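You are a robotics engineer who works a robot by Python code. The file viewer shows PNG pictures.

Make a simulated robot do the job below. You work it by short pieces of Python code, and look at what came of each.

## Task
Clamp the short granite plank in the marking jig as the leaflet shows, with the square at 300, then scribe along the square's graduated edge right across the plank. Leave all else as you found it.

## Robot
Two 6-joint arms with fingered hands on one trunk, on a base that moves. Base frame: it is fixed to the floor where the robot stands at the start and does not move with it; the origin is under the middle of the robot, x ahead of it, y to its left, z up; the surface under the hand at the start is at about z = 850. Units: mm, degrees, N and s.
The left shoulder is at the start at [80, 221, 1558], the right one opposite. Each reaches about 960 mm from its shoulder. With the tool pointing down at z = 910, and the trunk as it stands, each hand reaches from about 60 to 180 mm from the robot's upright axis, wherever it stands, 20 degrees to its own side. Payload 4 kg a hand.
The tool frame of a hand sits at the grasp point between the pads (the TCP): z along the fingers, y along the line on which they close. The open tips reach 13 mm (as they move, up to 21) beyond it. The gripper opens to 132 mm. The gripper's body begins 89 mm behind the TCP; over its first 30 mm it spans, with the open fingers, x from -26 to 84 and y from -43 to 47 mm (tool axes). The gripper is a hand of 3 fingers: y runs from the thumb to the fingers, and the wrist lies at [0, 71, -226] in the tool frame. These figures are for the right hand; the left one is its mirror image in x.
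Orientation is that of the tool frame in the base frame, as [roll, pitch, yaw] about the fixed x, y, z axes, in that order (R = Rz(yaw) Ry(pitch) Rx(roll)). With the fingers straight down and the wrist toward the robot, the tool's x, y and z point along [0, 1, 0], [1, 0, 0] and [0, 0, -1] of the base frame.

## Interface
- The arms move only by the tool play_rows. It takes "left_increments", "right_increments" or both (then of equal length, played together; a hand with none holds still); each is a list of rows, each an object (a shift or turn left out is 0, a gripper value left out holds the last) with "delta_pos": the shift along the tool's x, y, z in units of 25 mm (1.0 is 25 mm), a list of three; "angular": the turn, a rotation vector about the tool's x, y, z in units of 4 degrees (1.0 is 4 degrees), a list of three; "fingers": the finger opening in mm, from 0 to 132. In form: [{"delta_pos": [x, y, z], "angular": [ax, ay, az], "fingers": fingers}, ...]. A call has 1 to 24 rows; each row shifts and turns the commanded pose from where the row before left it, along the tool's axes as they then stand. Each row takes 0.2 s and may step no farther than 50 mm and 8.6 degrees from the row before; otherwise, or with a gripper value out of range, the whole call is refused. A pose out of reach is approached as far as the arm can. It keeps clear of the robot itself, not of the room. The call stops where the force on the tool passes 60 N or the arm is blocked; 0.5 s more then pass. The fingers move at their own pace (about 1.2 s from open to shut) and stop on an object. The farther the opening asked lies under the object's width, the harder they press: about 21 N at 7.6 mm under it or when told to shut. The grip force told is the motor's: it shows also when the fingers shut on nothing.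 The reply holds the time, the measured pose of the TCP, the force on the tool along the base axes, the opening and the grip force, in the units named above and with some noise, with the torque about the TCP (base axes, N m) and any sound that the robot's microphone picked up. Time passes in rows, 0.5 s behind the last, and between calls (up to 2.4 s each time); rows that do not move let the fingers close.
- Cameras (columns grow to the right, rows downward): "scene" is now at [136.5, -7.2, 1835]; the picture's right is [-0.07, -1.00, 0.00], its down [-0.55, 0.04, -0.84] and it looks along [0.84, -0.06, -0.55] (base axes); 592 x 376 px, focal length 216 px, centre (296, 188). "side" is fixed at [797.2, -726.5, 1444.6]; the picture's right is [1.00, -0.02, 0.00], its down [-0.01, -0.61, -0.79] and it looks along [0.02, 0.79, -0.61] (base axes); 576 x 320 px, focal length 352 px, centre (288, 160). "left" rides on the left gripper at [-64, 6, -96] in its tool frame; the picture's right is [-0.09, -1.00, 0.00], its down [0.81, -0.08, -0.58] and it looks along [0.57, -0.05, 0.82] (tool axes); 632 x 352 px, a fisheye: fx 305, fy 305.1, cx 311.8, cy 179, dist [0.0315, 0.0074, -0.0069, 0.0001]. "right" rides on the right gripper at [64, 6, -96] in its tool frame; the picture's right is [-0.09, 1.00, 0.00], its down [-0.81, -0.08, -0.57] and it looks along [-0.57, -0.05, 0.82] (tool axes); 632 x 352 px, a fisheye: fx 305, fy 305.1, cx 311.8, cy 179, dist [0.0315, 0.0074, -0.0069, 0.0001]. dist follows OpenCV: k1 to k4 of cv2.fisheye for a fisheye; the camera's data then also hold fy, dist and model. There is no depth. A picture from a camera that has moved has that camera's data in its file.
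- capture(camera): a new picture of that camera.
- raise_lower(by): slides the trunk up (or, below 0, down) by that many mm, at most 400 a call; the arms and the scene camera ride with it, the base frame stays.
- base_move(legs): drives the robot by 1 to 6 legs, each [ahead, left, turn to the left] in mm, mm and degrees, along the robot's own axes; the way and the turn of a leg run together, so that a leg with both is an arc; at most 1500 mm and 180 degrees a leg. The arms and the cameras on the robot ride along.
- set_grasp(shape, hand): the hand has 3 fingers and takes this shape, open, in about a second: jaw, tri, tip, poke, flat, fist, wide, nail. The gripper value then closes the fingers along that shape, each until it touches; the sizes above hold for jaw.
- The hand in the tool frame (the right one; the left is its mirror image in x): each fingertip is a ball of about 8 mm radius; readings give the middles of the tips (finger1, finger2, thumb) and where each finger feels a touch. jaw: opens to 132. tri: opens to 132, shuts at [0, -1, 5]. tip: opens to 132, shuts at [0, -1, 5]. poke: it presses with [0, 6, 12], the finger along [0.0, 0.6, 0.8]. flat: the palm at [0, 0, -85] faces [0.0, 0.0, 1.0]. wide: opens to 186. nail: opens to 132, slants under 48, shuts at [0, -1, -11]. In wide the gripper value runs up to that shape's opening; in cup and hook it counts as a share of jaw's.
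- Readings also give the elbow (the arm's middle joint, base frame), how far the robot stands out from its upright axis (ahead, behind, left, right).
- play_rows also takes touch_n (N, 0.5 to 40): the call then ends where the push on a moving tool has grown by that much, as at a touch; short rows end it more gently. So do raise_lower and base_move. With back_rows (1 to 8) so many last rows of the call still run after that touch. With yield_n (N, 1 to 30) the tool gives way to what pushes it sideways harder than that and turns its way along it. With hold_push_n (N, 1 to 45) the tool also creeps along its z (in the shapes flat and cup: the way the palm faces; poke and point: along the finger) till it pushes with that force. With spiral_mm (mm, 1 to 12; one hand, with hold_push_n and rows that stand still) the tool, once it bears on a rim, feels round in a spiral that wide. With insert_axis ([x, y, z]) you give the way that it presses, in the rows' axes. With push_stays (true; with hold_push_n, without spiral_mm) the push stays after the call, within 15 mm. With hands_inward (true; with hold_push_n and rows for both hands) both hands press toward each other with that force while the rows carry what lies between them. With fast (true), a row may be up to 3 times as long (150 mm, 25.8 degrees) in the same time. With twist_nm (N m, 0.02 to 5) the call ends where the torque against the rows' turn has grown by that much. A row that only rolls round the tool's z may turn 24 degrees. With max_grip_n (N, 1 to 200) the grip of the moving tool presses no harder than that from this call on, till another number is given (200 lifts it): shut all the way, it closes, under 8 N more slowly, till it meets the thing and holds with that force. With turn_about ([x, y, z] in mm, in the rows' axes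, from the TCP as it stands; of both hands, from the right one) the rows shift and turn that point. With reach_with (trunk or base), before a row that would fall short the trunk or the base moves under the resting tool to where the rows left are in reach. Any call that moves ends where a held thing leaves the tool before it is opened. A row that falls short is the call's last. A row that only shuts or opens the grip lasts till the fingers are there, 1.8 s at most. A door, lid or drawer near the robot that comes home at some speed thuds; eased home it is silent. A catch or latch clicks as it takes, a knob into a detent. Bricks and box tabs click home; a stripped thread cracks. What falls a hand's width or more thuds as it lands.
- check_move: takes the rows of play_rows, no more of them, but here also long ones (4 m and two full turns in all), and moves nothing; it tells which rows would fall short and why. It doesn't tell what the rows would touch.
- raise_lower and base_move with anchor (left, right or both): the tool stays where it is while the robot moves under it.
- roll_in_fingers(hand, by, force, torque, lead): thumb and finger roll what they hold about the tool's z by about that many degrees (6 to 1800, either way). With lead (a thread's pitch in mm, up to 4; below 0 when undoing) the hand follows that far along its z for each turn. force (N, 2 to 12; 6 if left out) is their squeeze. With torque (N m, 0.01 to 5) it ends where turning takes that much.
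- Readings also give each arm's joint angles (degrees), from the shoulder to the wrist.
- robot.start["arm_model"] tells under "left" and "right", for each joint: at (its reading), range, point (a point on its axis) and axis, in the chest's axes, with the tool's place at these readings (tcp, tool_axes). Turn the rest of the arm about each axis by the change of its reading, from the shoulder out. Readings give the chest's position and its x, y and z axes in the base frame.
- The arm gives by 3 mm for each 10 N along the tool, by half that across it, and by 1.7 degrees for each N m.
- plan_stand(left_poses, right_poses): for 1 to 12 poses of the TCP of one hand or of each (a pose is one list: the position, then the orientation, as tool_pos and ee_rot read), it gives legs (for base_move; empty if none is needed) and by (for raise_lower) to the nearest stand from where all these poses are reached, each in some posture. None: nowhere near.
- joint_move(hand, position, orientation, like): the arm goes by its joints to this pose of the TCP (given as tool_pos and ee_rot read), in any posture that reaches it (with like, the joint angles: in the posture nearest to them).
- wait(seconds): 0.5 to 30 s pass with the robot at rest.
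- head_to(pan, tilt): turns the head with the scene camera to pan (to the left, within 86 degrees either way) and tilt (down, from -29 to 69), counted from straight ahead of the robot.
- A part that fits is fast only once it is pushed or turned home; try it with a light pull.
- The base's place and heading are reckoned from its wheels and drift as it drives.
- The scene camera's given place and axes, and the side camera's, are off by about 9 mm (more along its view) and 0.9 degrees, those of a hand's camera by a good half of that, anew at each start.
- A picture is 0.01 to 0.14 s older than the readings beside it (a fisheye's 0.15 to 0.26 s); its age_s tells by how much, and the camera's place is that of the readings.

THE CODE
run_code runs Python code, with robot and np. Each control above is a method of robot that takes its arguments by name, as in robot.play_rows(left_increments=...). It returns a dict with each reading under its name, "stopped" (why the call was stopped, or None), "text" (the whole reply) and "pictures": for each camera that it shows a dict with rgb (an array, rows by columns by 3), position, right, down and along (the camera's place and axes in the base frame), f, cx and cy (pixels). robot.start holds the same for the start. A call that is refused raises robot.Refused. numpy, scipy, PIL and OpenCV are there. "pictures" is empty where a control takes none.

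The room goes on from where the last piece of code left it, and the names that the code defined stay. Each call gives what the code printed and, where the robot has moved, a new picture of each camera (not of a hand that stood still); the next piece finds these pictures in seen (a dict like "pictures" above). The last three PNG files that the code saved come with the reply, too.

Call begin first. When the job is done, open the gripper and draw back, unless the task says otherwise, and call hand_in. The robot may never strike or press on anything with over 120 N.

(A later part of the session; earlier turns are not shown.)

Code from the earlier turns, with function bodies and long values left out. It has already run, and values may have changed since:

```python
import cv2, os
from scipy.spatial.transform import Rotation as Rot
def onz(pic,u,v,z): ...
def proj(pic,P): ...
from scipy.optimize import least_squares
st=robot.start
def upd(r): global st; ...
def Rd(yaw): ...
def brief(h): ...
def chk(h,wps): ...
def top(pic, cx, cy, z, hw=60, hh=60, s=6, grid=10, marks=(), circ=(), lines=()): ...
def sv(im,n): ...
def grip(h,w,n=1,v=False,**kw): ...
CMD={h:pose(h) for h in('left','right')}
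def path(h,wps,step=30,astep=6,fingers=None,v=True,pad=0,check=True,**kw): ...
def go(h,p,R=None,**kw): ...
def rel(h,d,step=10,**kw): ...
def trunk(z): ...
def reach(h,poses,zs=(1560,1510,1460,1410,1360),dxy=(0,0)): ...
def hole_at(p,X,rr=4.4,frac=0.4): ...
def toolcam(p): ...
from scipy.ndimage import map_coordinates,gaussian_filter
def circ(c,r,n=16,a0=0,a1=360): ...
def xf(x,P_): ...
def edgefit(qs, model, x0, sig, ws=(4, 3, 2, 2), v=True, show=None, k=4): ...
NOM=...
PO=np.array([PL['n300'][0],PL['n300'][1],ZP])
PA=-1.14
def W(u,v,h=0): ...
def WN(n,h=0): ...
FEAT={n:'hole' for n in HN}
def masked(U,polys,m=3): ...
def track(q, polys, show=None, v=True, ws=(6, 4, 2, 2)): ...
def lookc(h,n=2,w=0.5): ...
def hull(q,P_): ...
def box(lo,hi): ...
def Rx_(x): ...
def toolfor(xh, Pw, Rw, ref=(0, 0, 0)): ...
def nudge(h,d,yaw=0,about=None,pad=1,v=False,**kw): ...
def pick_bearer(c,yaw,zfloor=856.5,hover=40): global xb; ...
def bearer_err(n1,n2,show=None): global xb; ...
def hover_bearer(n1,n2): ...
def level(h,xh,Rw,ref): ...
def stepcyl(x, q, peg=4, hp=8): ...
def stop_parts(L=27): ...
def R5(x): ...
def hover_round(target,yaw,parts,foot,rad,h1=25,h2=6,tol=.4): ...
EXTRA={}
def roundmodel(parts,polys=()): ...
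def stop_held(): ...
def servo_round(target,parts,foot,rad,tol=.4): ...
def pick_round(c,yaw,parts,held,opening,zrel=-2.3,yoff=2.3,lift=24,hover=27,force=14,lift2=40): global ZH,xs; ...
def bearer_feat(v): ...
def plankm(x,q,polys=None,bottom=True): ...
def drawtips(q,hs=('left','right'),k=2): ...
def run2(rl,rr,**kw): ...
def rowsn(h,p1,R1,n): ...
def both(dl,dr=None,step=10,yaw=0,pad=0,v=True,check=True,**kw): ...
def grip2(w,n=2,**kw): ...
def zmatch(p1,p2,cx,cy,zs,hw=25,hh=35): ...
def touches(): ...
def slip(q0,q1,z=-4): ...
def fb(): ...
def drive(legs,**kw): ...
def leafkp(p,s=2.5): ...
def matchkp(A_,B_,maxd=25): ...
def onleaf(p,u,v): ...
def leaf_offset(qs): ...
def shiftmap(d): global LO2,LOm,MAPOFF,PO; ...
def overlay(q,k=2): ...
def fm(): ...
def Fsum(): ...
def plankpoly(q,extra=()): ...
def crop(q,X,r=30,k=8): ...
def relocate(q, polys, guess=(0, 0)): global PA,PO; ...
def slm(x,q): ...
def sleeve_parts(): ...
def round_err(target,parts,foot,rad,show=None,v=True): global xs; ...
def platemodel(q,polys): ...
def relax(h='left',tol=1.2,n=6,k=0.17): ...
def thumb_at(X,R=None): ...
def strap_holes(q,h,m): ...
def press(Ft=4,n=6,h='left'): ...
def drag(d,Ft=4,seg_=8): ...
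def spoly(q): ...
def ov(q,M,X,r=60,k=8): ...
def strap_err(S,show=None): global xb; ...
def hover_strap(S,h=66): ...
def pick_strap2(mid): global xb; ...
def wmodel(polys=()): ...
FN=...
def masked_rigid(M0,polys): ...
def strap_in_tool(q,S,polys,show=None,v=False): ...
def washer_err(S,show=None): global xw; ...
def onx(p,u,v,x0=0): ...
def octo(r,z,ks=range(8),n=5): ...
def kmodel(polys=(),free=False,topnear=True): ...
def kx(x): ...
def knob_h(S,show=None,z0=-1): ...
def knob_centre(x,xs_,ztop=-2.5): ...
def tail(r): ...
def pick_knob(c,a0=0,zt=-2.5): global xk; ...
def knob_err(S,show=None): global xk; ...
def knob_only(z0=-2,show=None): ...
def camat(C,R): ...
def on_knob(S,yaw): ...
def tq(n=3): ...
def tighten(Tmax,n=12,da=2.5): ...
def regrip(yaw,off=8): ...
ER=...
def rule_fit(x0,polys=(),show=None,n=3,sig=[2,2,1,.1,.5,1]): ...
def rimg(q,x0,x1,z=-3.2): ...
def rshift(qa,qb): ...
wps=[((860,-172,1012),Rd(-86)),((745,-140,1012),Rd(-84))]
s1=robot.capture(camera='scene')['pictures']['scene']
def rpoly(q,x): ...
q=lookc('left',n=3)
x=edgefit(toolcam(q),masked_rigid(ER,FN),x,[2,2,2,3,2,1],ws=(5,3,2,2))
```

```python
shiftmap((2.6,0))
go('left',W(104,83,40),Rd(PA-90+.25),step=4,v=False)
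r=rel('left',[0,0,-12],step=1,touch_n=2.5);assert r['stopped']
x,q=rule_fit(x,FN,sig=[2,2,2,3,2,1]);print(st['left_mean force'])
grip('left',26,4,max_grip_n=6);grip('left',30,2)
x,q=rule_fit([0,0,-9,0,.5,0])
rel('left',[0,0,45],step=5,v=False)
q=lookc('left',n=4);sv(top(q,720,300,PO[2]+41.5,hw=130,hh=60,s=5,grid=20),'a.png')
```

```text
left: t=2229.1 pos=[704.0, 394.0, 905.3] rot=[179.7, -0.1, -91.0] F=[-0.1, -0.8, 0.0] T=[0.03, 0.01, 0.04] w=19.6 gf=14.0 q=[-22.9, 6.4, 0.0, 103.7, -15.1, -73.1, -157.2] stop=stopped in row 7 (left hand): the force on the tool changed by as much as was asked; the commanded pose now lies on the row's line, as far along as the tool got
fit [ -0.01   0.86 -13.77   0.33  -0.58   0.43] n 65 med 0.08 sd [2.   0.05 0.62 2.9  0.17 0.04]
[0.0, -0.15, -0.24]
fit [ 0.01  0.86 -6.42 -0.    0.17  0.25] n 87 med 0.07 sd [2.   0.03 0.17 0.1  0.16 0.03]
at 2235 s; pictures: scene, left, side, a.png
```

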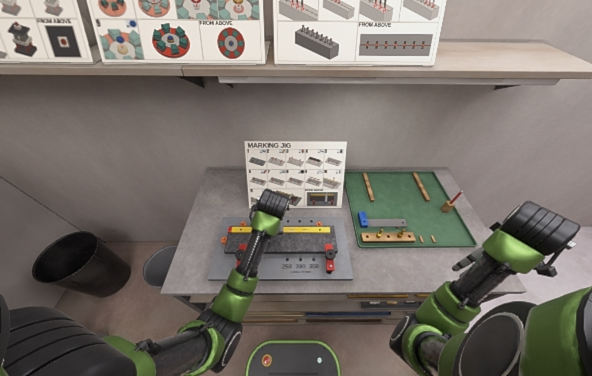

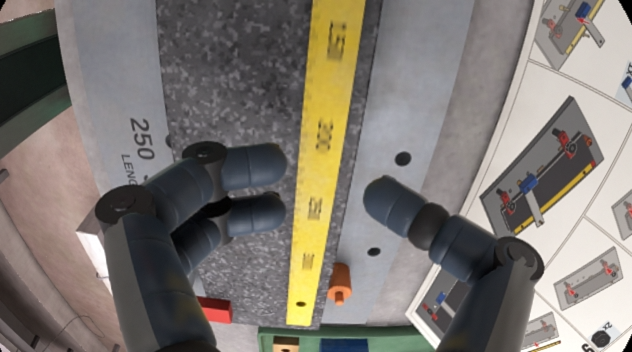

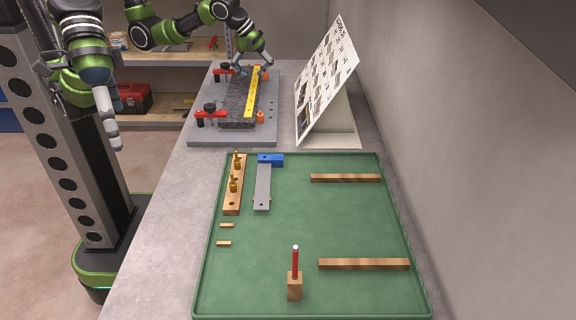

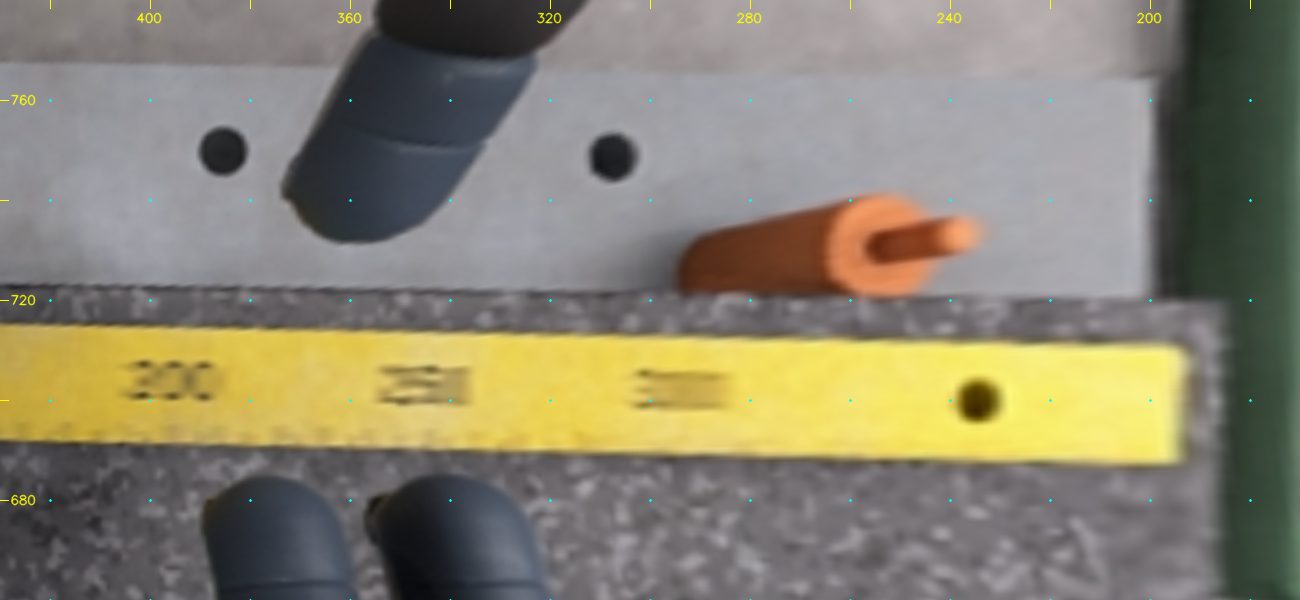

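```python
HR=40.5;E={};ims=[]
for n,v,yaw in(('sR',-78.3,-91),('sL',233,-75)):
    p,R=camat(W(121,v+40,172),Rd(yaw));go('left',p+[0,0,10],R,step=25,v=False);go('left',p,R,v=False)
    q=lookc('left',n=6);c=WN(n,27)
    a=np.degrees(np.arctan2(*(c-q['position'])[1::-1]))
    x1=edgefit(q,lambda x,q:circ([x[0],x[1],c[2]],x[2],30,a-40,a+150),[c[0],c[1],12],[3,3,.2],ws=(7,4,2,2),v=False)
    x2=edgefit(q,lambda x,q:circ([x[0],x[1],c[2]+10],x[2],20,a-90,a+90),[x1[0],x1[1],3.6],[1,1,.5],ws=(3,2,2),v=False)
    h0=W(104,v+(-1.5 if n=='sR' else -1.5),HR);b=hole_at(q,h0,4.5);h0=onz(q,b[0],b[1],h0[2])
    x3=edgefit(q,lambda x,q:circ([x[0],x[1],h0[2]],x[2],24),[h0[0],h0[1],4.5],[2,2,.3],ws=(3,2,2),v=False)
    E[n]=(x1,x2,x3);print(n,'body',x1,'peg',x2,'hole',x3,'delta',x1[:2]-x3[:2],x2[:2]-x3[:2])
    M=np.vstack([circ([x1[0],x1[1],c[2]],x1[2],40),circ([x2[0],x2[1],c[2]+10],x2[2],20),circ([x3[0],x3[1],h0[2]],x3[2],20)])
    ims.append(ov(q,M,W(123,v,35),62,6))
sv(np.hstack(ims),'a.png')
```

```text
sR body [733.88 233.94  11.88] peg [734.07 233.2    2.87] hole [699.42 235.56   4.47] delta [34.46 -1.62] [34.65 -2.36]
sL body [738.34 543.73  11.75] peg [738.18 543.76   3.03] hole [705.52 545.03   4.44] delta [32.82 -1.29] [32.66 -1.26]
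at 2243 s; pictures: scene, left, side, a.png
```

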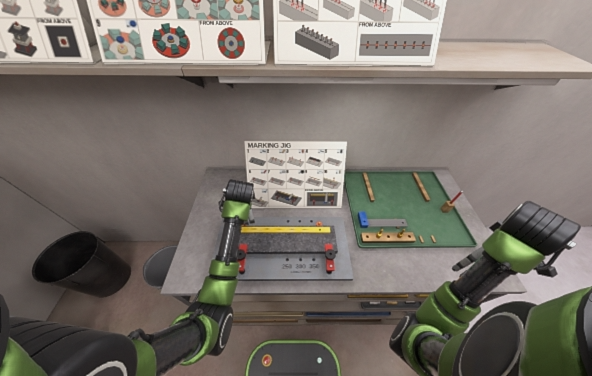

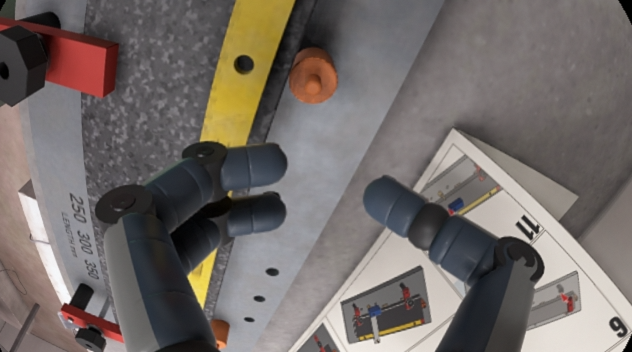

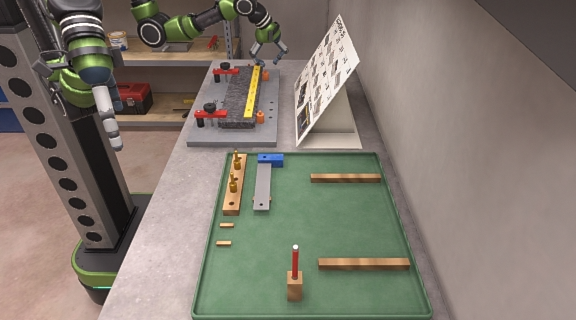

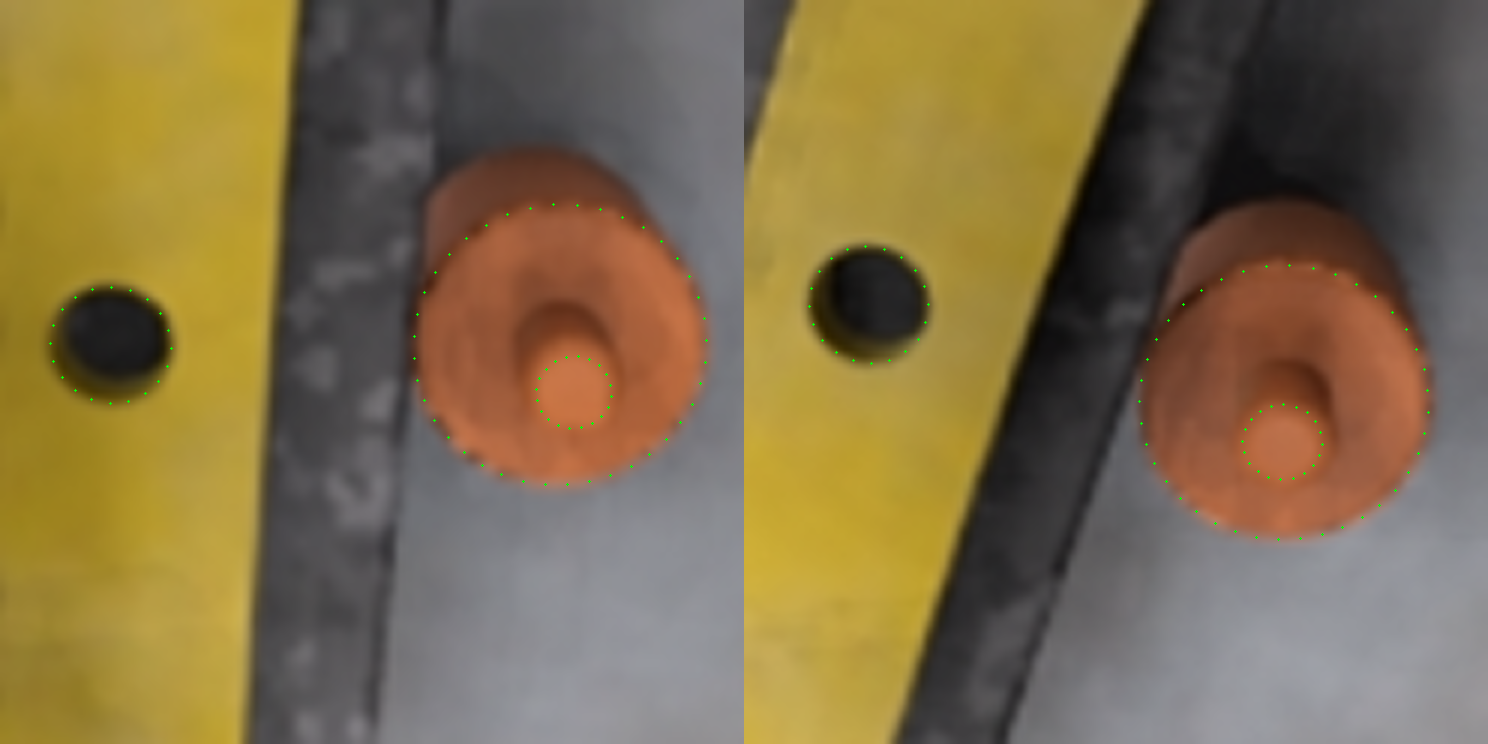

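```python
mid=(E['sR'][2][:2]+E['sL'][2][:2])/2+[0,5]
go('left',np.r_[mid,PO[2]+65],Rd(PA-90),step=20,v=False)
grip('left',18,3)
go('left',np.r_[mid,PO[2]+46],Rd(PA-90),step=5,v=False,pad=1)
x,q=rule_fit([0,0,6,0,.2,0])
nudge('left',CMD['left'][1]@np.array([0,x[1]+.5,0]),-x[5])
x,q=rule_fit([0,0,6,0,.2,0])
if abs(x[1]+.5)>.6:nudge('left',CMD['left'][1]@np.array([0,x[1]+.5,0])*.7)
r=rel('left',[0,0,-15],step=1,touch_n=2.5)
x,q=rule_fit([x[0],0,-4,0,.2,0],FN);print(st['left_mean force'],st.get('left_touch'))
qr0=lookc('left',n=8);xr0=x
sv(cv2.resize(qr0['rgb'],None,fx=2,fy=2,interpolation=cv2.INTER_CUBIC),'a.png')
```

```text
fit [ 3.1   0.24  6.94 -0.    0.36  0.2 ] n 105 med 0.08 sd [0.84 0.04 0.25 0.1  0.17 0.03]
fit [ 3.08  0.23  7.13 -0.    0.38  0.19] n 105 med 0.07 sd [0.84 0.04 0.25 0.1  0.17 0.03]
left: t=2252.5 pos=[703.0, 394.8, 908.0] rot=[-180.0, -0.1, -91.1] F=[-0.8, 0.7, 0.6] T=[0.01, -0.03, 0.0] w=18.5 gf=0.2 q=[-23.2, 6.1, 0.0, 104.3, -15.4, -73.3, -157.1] stop=stopped in row 13 (left hand): the force on the tool changed by as much as was asked; the commanded pose now lies on the row's line, as far along as the tool got
fit [ 3.08 -0.53 -4.31  0.    0.2   0.16] n 72 med 0.06 sd [2.   0.04 0.22 0.1  0.17 0.03]
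[0.11, 0.36, 0.31] [None, None, [0.3, -12.1, -6.1]]
at 2254 s; pictures: scene, left, side, a.png
```

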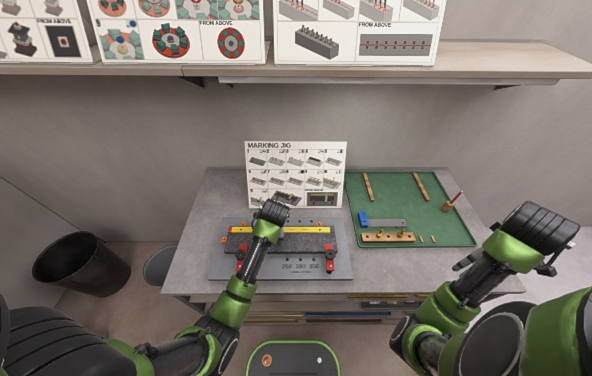

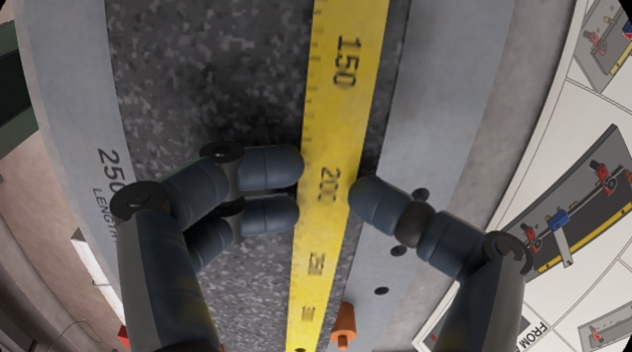

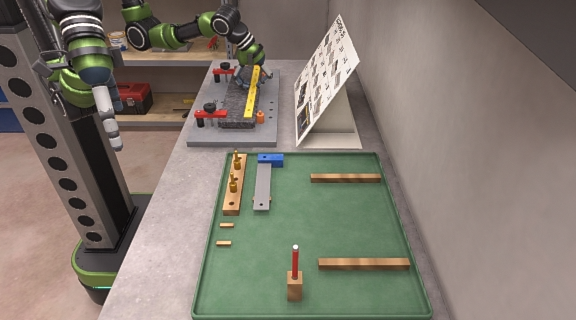

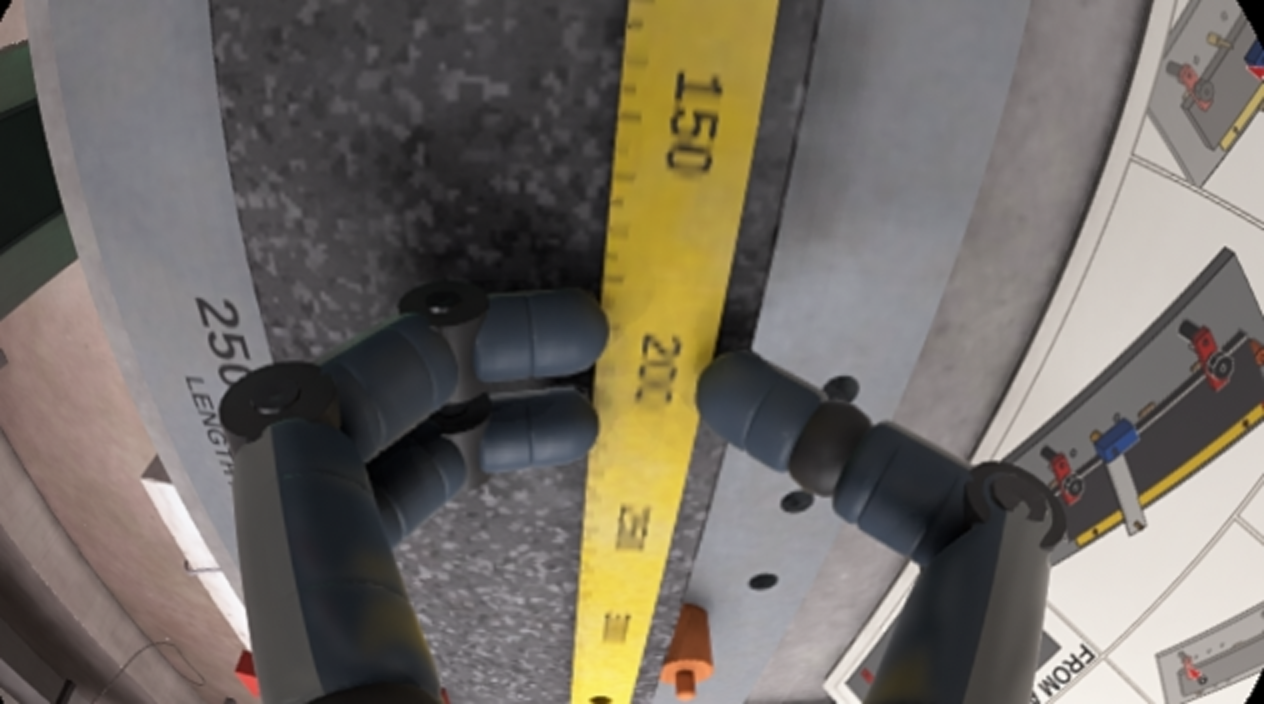

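```python
def hp(q,s1=.8,s2=5):
    g=np.log(q['rgb'].astype(np.float32).mean(2)+15);return gaussian_filter(g,s1)-gaussian_filter(g,s2)
def samp(img,U):return map_coordinates(img,[U[:,1],U[:,0]],order=1,mode='nearest')
def inimg(U,m=4):return (U[:,0]>m+10)&(U[:,0]<622-m)&(U[:,1]>m)&(U[:,1]<352-m)
def textrack(q0,q1,P0,polys0,polys1,x0=None,sig=(3,3,2,.15,.15,.5),v=False):
    # P0: points in q0's tool frame; returns x with xf(x,P0) = points in q1's tool frame
    t0,t1=toolcam(q0),toolcam(q1)
    if x0 is None:x0=np.r_[q1['tR'].T@(q0['tp']-q1['tp']),np.degrees(Rot.from_matrix(q1['tR'].T@q0['tR']).as_rotvec())]
    U0=proj(t0,P0);U1=proj(t1,xf(x0,P0));ok=inimg(U0)&inimg(U1,8)&~masked(U0,polys0,7)&~masked(U1,polys1,10);P=P0[ok];U0=U0[ok]
    x=x0.copy();sig=np.array(sig,float)
    for s1 in(2.0,.9):
        A=samp(hp(q0,s1),U0);I=hp(q1,s1)
        if s1==2.0:
            best=max(((np.corrcoef(A,samp(I,proj(t1,xf(x0+[a,b,0,0,0,0],P))))[0,1],a,b) for a in np.arange(-3,3.1,1) for b in np.arange(-3,3.1,1)));x[:2]+=best[1:]
        sc=A.std()*.5*np.sqrt(len(A)/400)
        s=least_squares(lambda x:np.r_[(samp(I,proj(t1,xf(x,P)))-A)/sc,(x-x0)/sig],x,diff_step=None,x_scale=[1,1,1,.3,.3,.3]);x=s.x
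    cc=np.corrcoef(A,samp(I,proj(t1,xf(x,P))))[0,1]
    if v:print('tex n',len(A),'cc %.2f'%cc,x,'vs',x0)
    return x,cc
PP=np.array([[a,b,xr0[2]+5] for a in np.arange(-70,140,1.2) for b in np.arange(14,84,1.2)])
PRr=np.array([[a,b,0] for a in np.r_[np.arange(-66,-30,.6),np.arange(-14,14,.6)] for b in np.arange(-8,10,.8)])
HRU=np.array([[-150,0,0],[160,0,0.]])
xr0=edgefit(toolcam(qr0),masked_rigid(ER[:100],FN),np.r_[0,xr0[1:]],[.01,2,2,.1,2,1],ws=(3,2,2))
DEL=np.array([[32.75,-1.4,0],[34.5,-1.8,0]])@qr0['tR'];TGT=xf(xr0,HRU)+DEL
xr=xr0.copy()
def rule_err(v=True):
    global xr
    q=lookc('left',n=3);tc=toolcam(q)
    xr=edgefit(tc,masked_rigid(ER[:100],FN),xr,[.01,2,2,.1,2,1],ws=(4,2,2),v=False)
    U0=proj(toolcam(qr0),xf(xr0,PRr));ok=~masked(U0,FN,5)&inimg(U0);A=samp(hp(qr0),U0[ok]);I=hp(q)
    ds=np.arange(-3,3.01,.05);cs=[np.corrcoef(A,samp(I,proj(tc,xf(xr,PRr[ok]+[d,0,0]))))[0,1] for d in ds];xr[0]+=ds[np.argmax(cs)]
    T,cc=textrack(qr0,q,PP,FN+[rpoly(qr0,xr0)],FN+[rpoly(q,xr)],v=v)
    H=(xf(xr,HRU)-T[:3])@Rx_(T);e=(H-TGT)@qr0['tR'].T
    print('xr',xr,'cc %.2f %.2f'%(max(cs),cc),'errL',e[0],'errR',e[1]);return e,q
grip('left',0,4,v=True,max_grip_n=10);print(st.get('left_touch'))
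e,q=rule_err()
rel('left',[0,0,5],step=1.2,v=False)
e,q=rule_err();print(st['left_mean force'],st.get('left_touch'))
```

```text
fit [ 0.   -0.39 -4.29  0.    0.18  0.16] n 72 med 0.06 sd [0.01 0.04 0.23 0.1  0.17 0.03]
left: t=2255.0 pos=[702.5, 394.1, 908.8] rot=[-179.9, -0.1, -91.1] F=[-0.4, 0.8, 2.6] T=[-0.01, -0.04, 0.01] w=15.4 gf=9.5 q=[-23.1, 6.2, 0.0, 104.4, -15.4, -73.3, -157.2] stop=None [[-11.8, 15.5, -10.8], [12.3, 15.0, -10.9], [-0.4, -14.8, -12.6]]
[[-11.0, 10.0, -4.0], [11.9, 9.8, -4.2], [-0.3, -12.9, -4.0]]
tex n 4804 cc 0.99 [-0.07  0.15  0.86 -0.01 -0.06 -0.  ] vs [-0.36 -0.29  0.35 -0.05  0.    0.  ]
xr [-0.05 -1.33 -3.34  0.    0.24  0.14] cc 0.97 0.99 errL [-31.71   1.36  -0.41] errR [-33.35   1.76   0.25]
tex n 4742 cc 0.98 [ 0.6  -0.46  4.88  0.11 -0.03  0.01] vs [-0.12 -0.85  4.95  0.    0.    0.  ]
xr [-0.1  -1.49 -3.11 -0.    0.15  0.09] cc 0.96 0.98 errL [-32.28   2.1    3.7 ] errR [-33.6    2.49   3.69]
[0.14, 0.09, -1.65] [[-11.2, 9.5, -3.7], [12.2, 10.7, -4.3], [0.0, -13.1, -3.0]]
at 2257 s; pictures: scene, left, side
```

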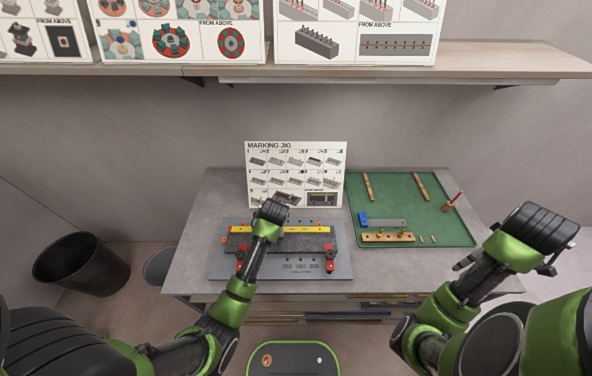

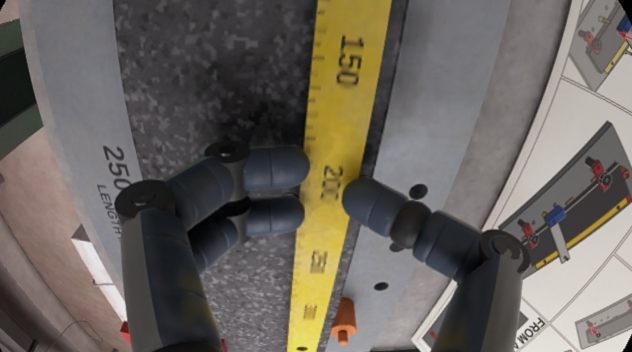

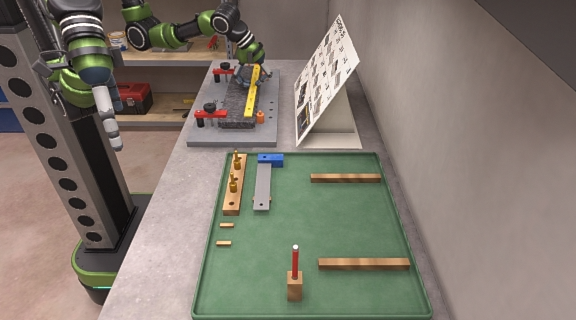

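```python
rel('left',[0,0,2],v=False)
m=e.mean(0);nudge('left',[-m[0],-m[1],0],np.degrees(-(e[1,0]-e[0,0])/310))
for i in range(6):
    e,q=rule_err(i==0);m=e.mean(0)
    if np.abs(e[:,:2]).max()<.4 and m[2]<4.8:break
    nudge('left',[-m[0]*.6,-m[1]*.6,min(0,4-m[2])*.7],np.degrees(-(e[1,0]-e[0,0])/310)*.7)
sv(cv2.resize(q['rgb'],None,fx=2,fy=2,interpolation=cv2.INTER_CUBIC),'a.png')
```

```text
tex n 2969 cc 0.94 [-0.95 32.42  7.83  0.15 -0.01 -0.01] vs [-1.61 32.16  6.95 -0.    0.    0.12]
xr [-0.1  -1.43 -3.05 -0.    0.08  0.05] cc 0.94 0.94 errL [ 0.48 -0.14  6.74] errR [-0.77  0.25  6.24]
xr [-0.05 -1.   -2.68 -0.    0.78  0.02] cc 0.97 0.94 errL [-0.09  0.09  2.81] errR [-1.02  0.5   5.8 ]
xr [ 0.   -1.   -2.73 -0.    1.09  0.17] cc 0.97 0.94 errL [-0.97 -1.01  2.  ] errR [-0.2  -0.61  6.53]
xr [ 0.   -1.24 -2.5  -0.    1.2   0.13] cc 0.97 0.94 errL [0.32 0.26 1.37] errR [1.35 0.67 6.27]
xr [-0.05 -1.2  -2.64 -0.    0.81  0.02] cc 0.97 0.94 errL [ 0.11 -0.51  2.29] errR [-0.75 -0.1   5.03]
xr [ 0.05 -1.24 -2.5  -0.    1.38  0.11] cc 0.97 0.94 errL [ 1.27 -0.55  0.15] errR [ 0.1  -0.08  6.34]
at 2266 s; pictures: scene, left, side, a.png
```

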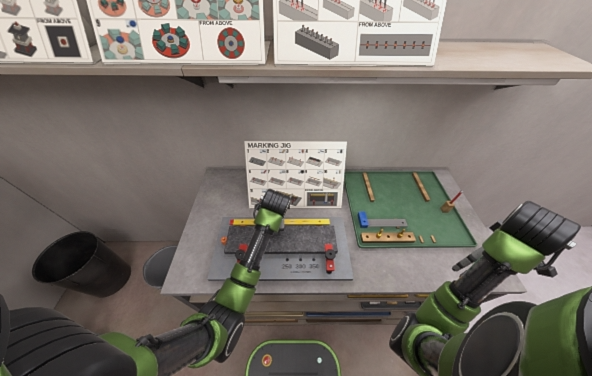

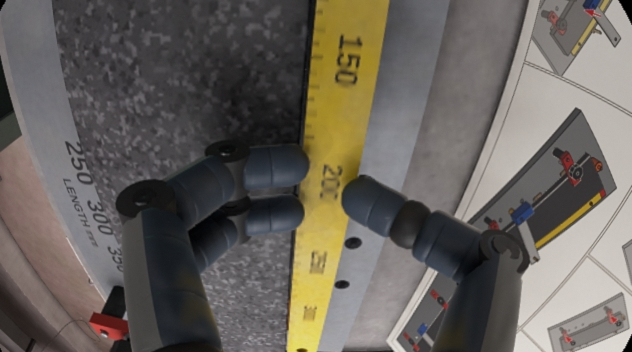

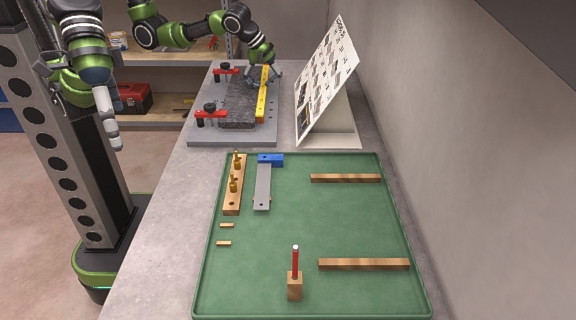

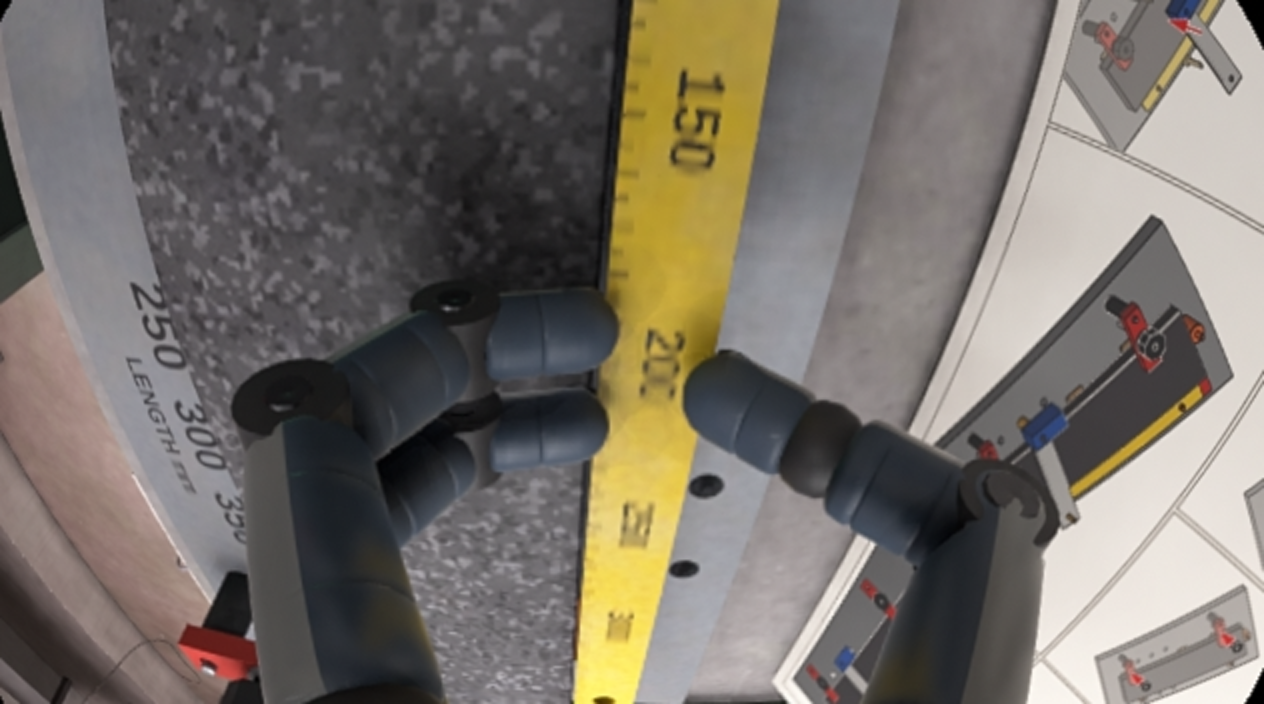

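```python
e,q=rule_err(False)
r=rel('left',[0,0,-4],step=.6,touch_n=2)
e,q=rule_err(False);print(st['left_mean force'],st['left_torque'],st.get('left_touch'))
sv(crop(toolcam(q),[130,0,-3],40,12),'a.png')
```

```text
xr [ 0.05 -1.24 -2.49 -0.    1.4   0.11] cc 0.97 0.94 errL [ 1.26 -0.58  0.06] errR [ 0.05 -0.11  6.27]
left: t=2268.0 pos=[734.4, 393.4, 911.3] rot=[179.7, 0.1, -91.1] F=[-0.7, 0.2, -2.1] T=[-0.01, 0.02, 0.01] w=14.0 gf=9.5 q=[-21.6, 10.8, 0.0, 98.9, -14.5, -72.4, -158.5] stop=None
xr [-0.05 -1.22 -2.58 -0.    0.88  0.02] cc 0.97 0.94 errL [ 0.12  0.1  -0.37] errR [-0.58  0.51  2.76]
[-0.15, -0.14, -1.36] [0.0, -0.01, -0.04] [[-11.2, 10.1, -3.5], [12.4, 10.1, -3.6], [0.2, -13.0, -2.6]]
at 2268 s; pictures: scene, side, a.png
```

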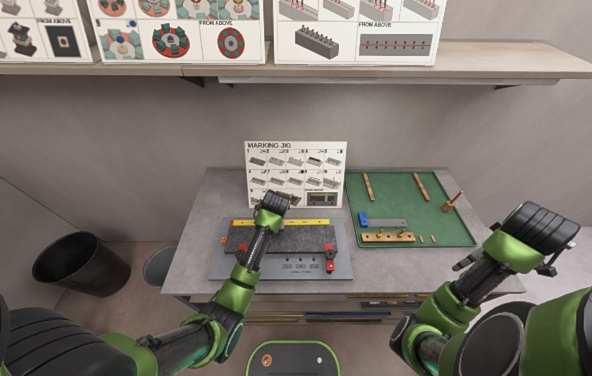

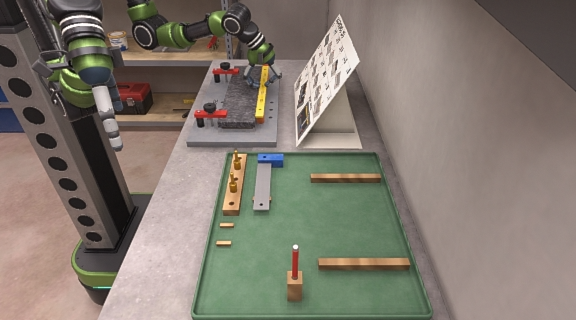

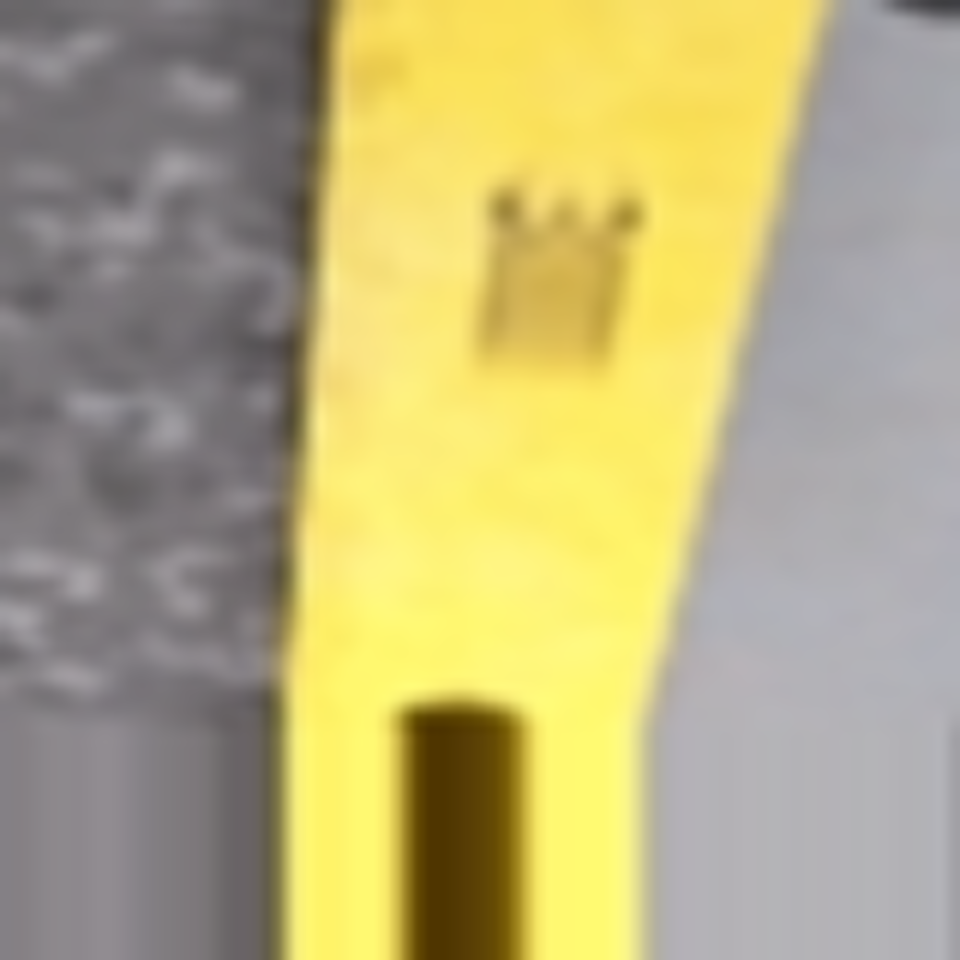

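```python
nudge('left',[.2,-.25,0],.1)
r=rel('left',[0,0,-3],step=.6,touch_n=2)
e,q=rule_err(False);print(st['left_mean force'],st['left_torque'],st.get('left_touch'))
if not r['stopped']:
    r=rel('left',[0,0,-5],step=.6,touch_n=2)
    e,q=rule_err(False);print(st['left_mean force'],st['left_torque'],st.get('left_touch'))
sv(cv2.resize(q['rgb'],None,fx=2,fy=2,interpolation=cv2.INTER_CUBIC),'a.png')
```

```text
left: t=2270.4 pos=[735.8, 392.7, 906.6] rot=[179.9, 0.2, -90.6] F=[0.0, -0.7, -0.7] T=[0.01, 0.01, 0.01] w=13.0 gf=9.9 q=[-21.7, 10.8, 0.0, 98.2, -15.0, -71.9, -157.8] stop=None
xr [ 0.   -1.73 -1.62 -0.    1.64 -0.01] cc 0.89 0.94 errL [-0.23 -0.56 -7.9 ] errR [ 1.7  -0.11 -0.66]
[0.05, 0.24, -1.12] [0.02, 0.01, -0.01] [[-11.1, 8.5, -2.8], [12.0, 9.2, -4.1], [0.2, -13.6, -2.0]]
left: t=2272.4 pos=[735.6, 393.5, 905.6] rot=[179.8, 0.2, -90.6] F=[0.4, -0.3, -0.4] T=[0.04, -0.01, -0.06] w=13.6 gf=9.9 q=[-21.7, 10.8, 0.0, 98.0, -15.0, -71.8, -157.7] stop=stopped in row 5 (left hand): the force on the tool changed by as much as was asked; the commanded pose now lies on the row's line, as far along as the tool got
xr [ 0.   -1.38 -2.32 -0.    1.83  0.15] cc 0.96 0.94 errL [-0.17 -0.35 -8.22] errR [ 0.89  0.13 -0.16]
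[0.01, -0.3, -0.56] [0.01, 0.04, -0.03] [[-11.1, 10.1, -3.1], [11.6, 10.8, -4.5], [-1.3, -13.4, -2.8]]
at 2273 s; pictures: scene, left, side, a.png
```

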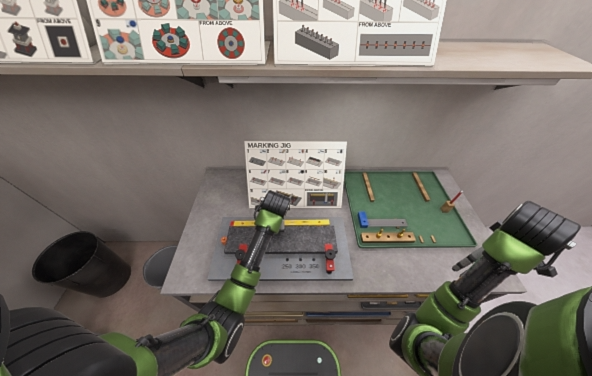

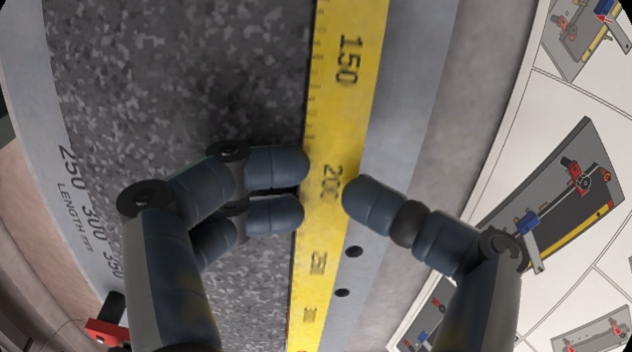

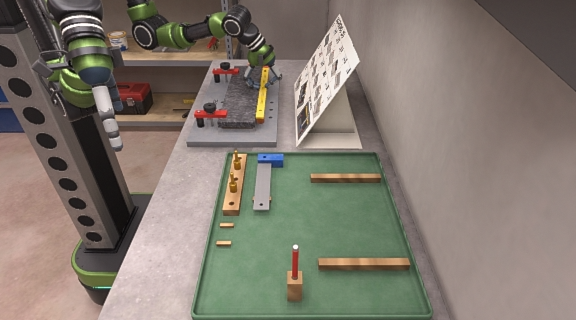

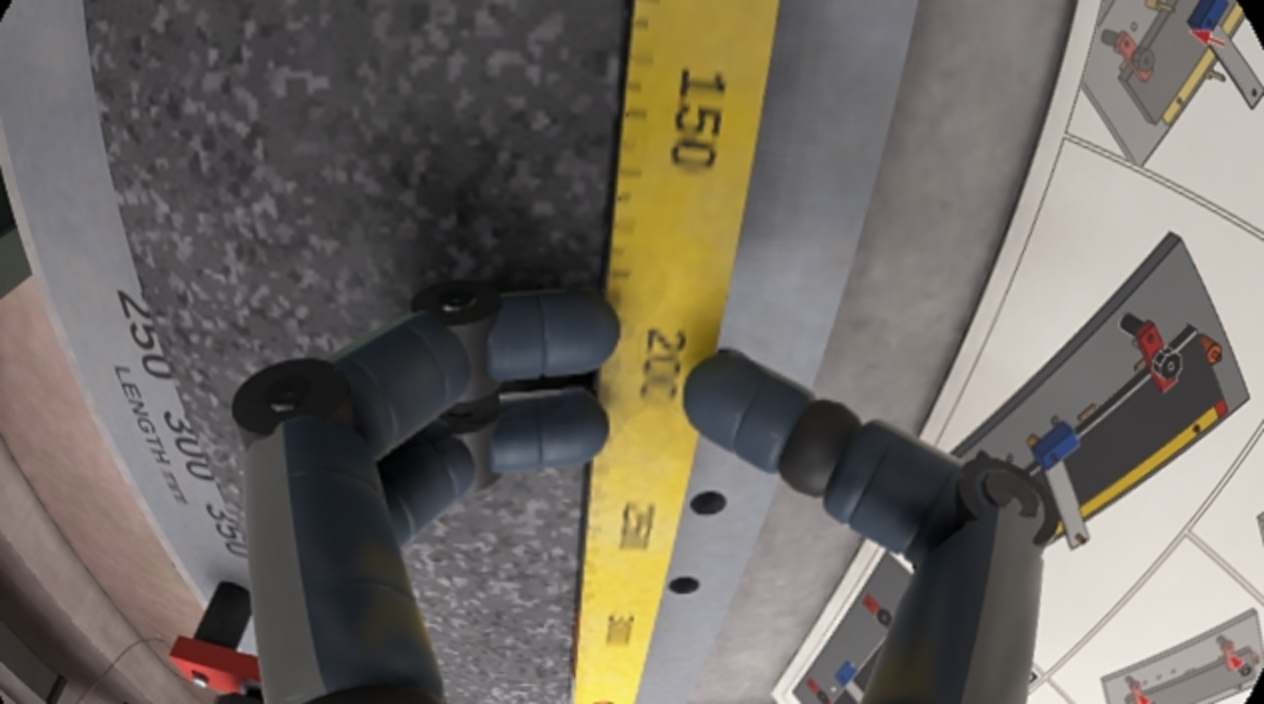

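```python
r=grip('left',26,5,max_grip_n=5);print(tail(r))
rel('left',[0,0,30],step=5,v=False)
ims=[]
for n,v,yaw in(('sR',-78.3,-91),('sL',233,-75)):
    p,R=camat(W(138,v+110,172),Rd(yaw));go('left',p,R,step=25,v=False)
    q=lookc('left',n=6);ims.append(crop(q,WN(n,32),55,6))
sv(np.hstack(ims),'a.png')
```

```text
Traceback (most recent call last):
  File "code193", line 1, in <module>
    r=grip('left',26,5,max_grip_n=5);print(tail(r))
                                           ~~~~^^^
  File "code156", line 1, in tail
    def tail(r):return r['text'][r['text'].find('head pan'):].split('\n',1)[1].replace('\n',' | ')
                       ~~~~~~~~~~~~~~~~~~~~~~~~~~~~~~~~~~~~~~~~~~~~~~~~~~~~^^^
IndexError: list index out of range
at 2275 s; pictures: scene, left, side
```

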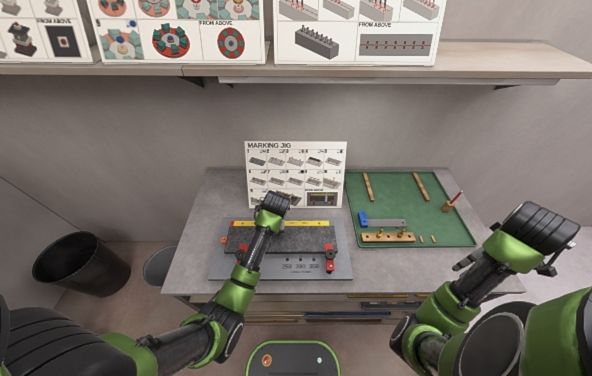

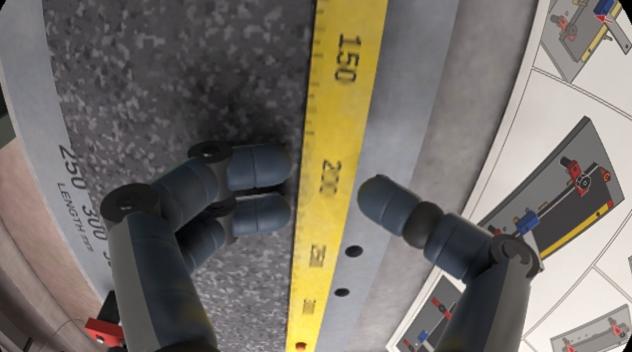

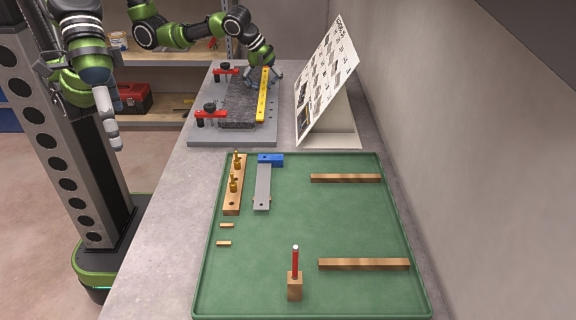

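```python
def tail(r):return r['text'][r['text'].find('head pan'):].replace('\n',' | ')
rel('left',[0,0,30],step=5,v=False)
ims=[]
for n,v,yaw in(('sR',-78.3,-91),('sL',233,-60)):
    p,R=camat(W(138+(0 if n=='sR' else -40),v+90,172),Rd(yaw));go('left',p,R,step=25,v=False)
    q=lookc('left',n=6);ims.append(crop(q,WN(n,32),55,6))
sv(np.hstack(ims),'a.png')
```

```text
at 2282 s; pictures: scene, left, side, a.png
```

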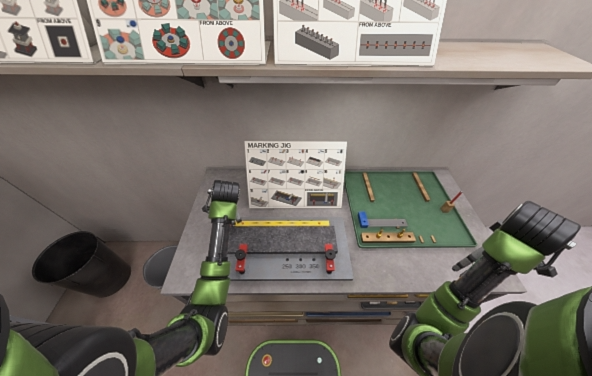

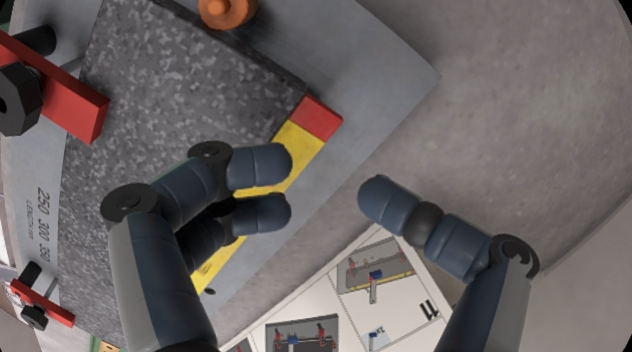

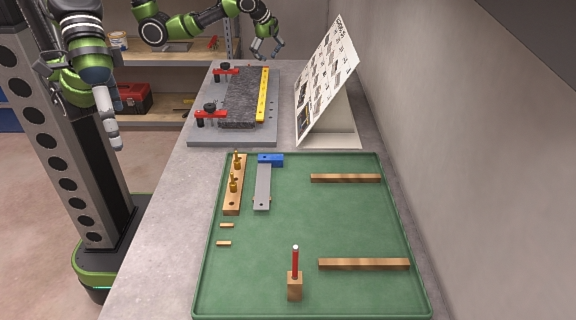

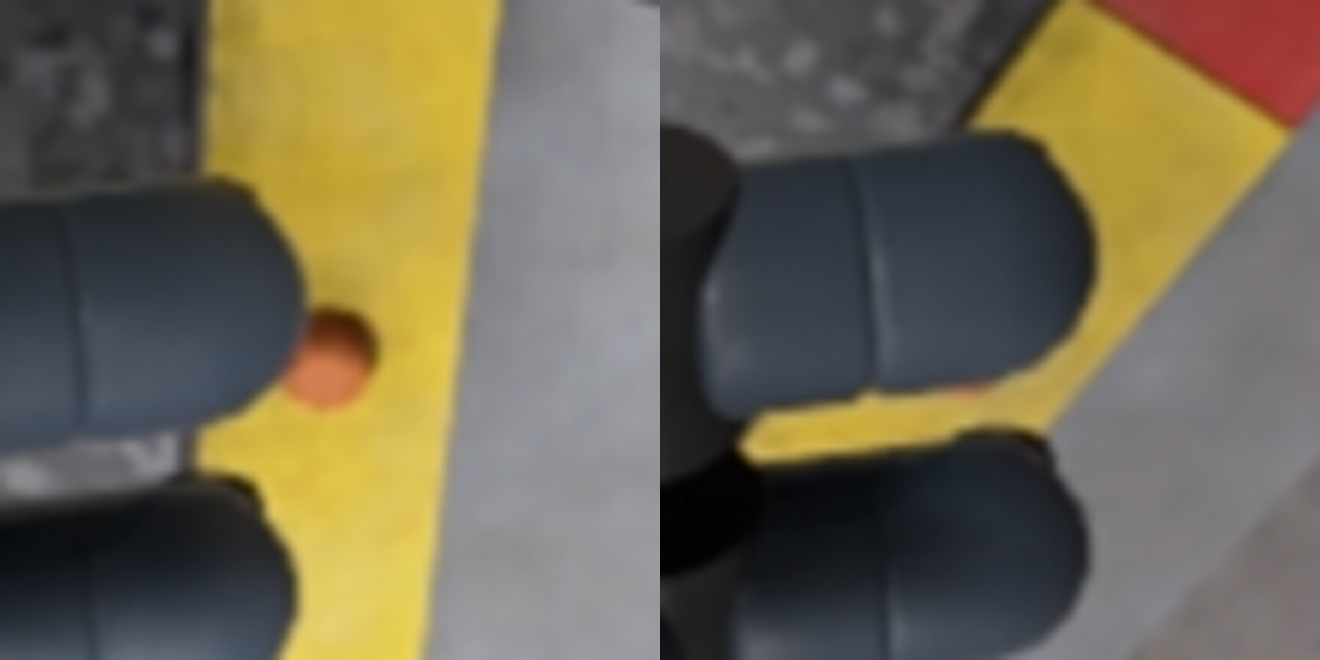

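```python
rel('left',[-20,0,25],v=False)
r=upd(robot.set_grasp(shape='jaw',hand='left'));grip('left',70,4)
ims=[]
for n,v,yaw,dv in(('sL',233,-68,70),('sR',-78.3,-100,150)):
    p,R=camat(W(175,v+dv,165),Rd(yaw));print(p);go('left',p+[0,0,15],R,step=25,v=False);go('left',p,R,v=False)
    q=lookc('left',n=6);ims.append(crop(q,WN(n,28),45,8))
sv(np.hstack(ims),'a.png')
```

```text
[816.77 550.07 930.73]
[773.1  307.75 930.73]
at 2293 s; pictures: scene, left, side, a.png
```

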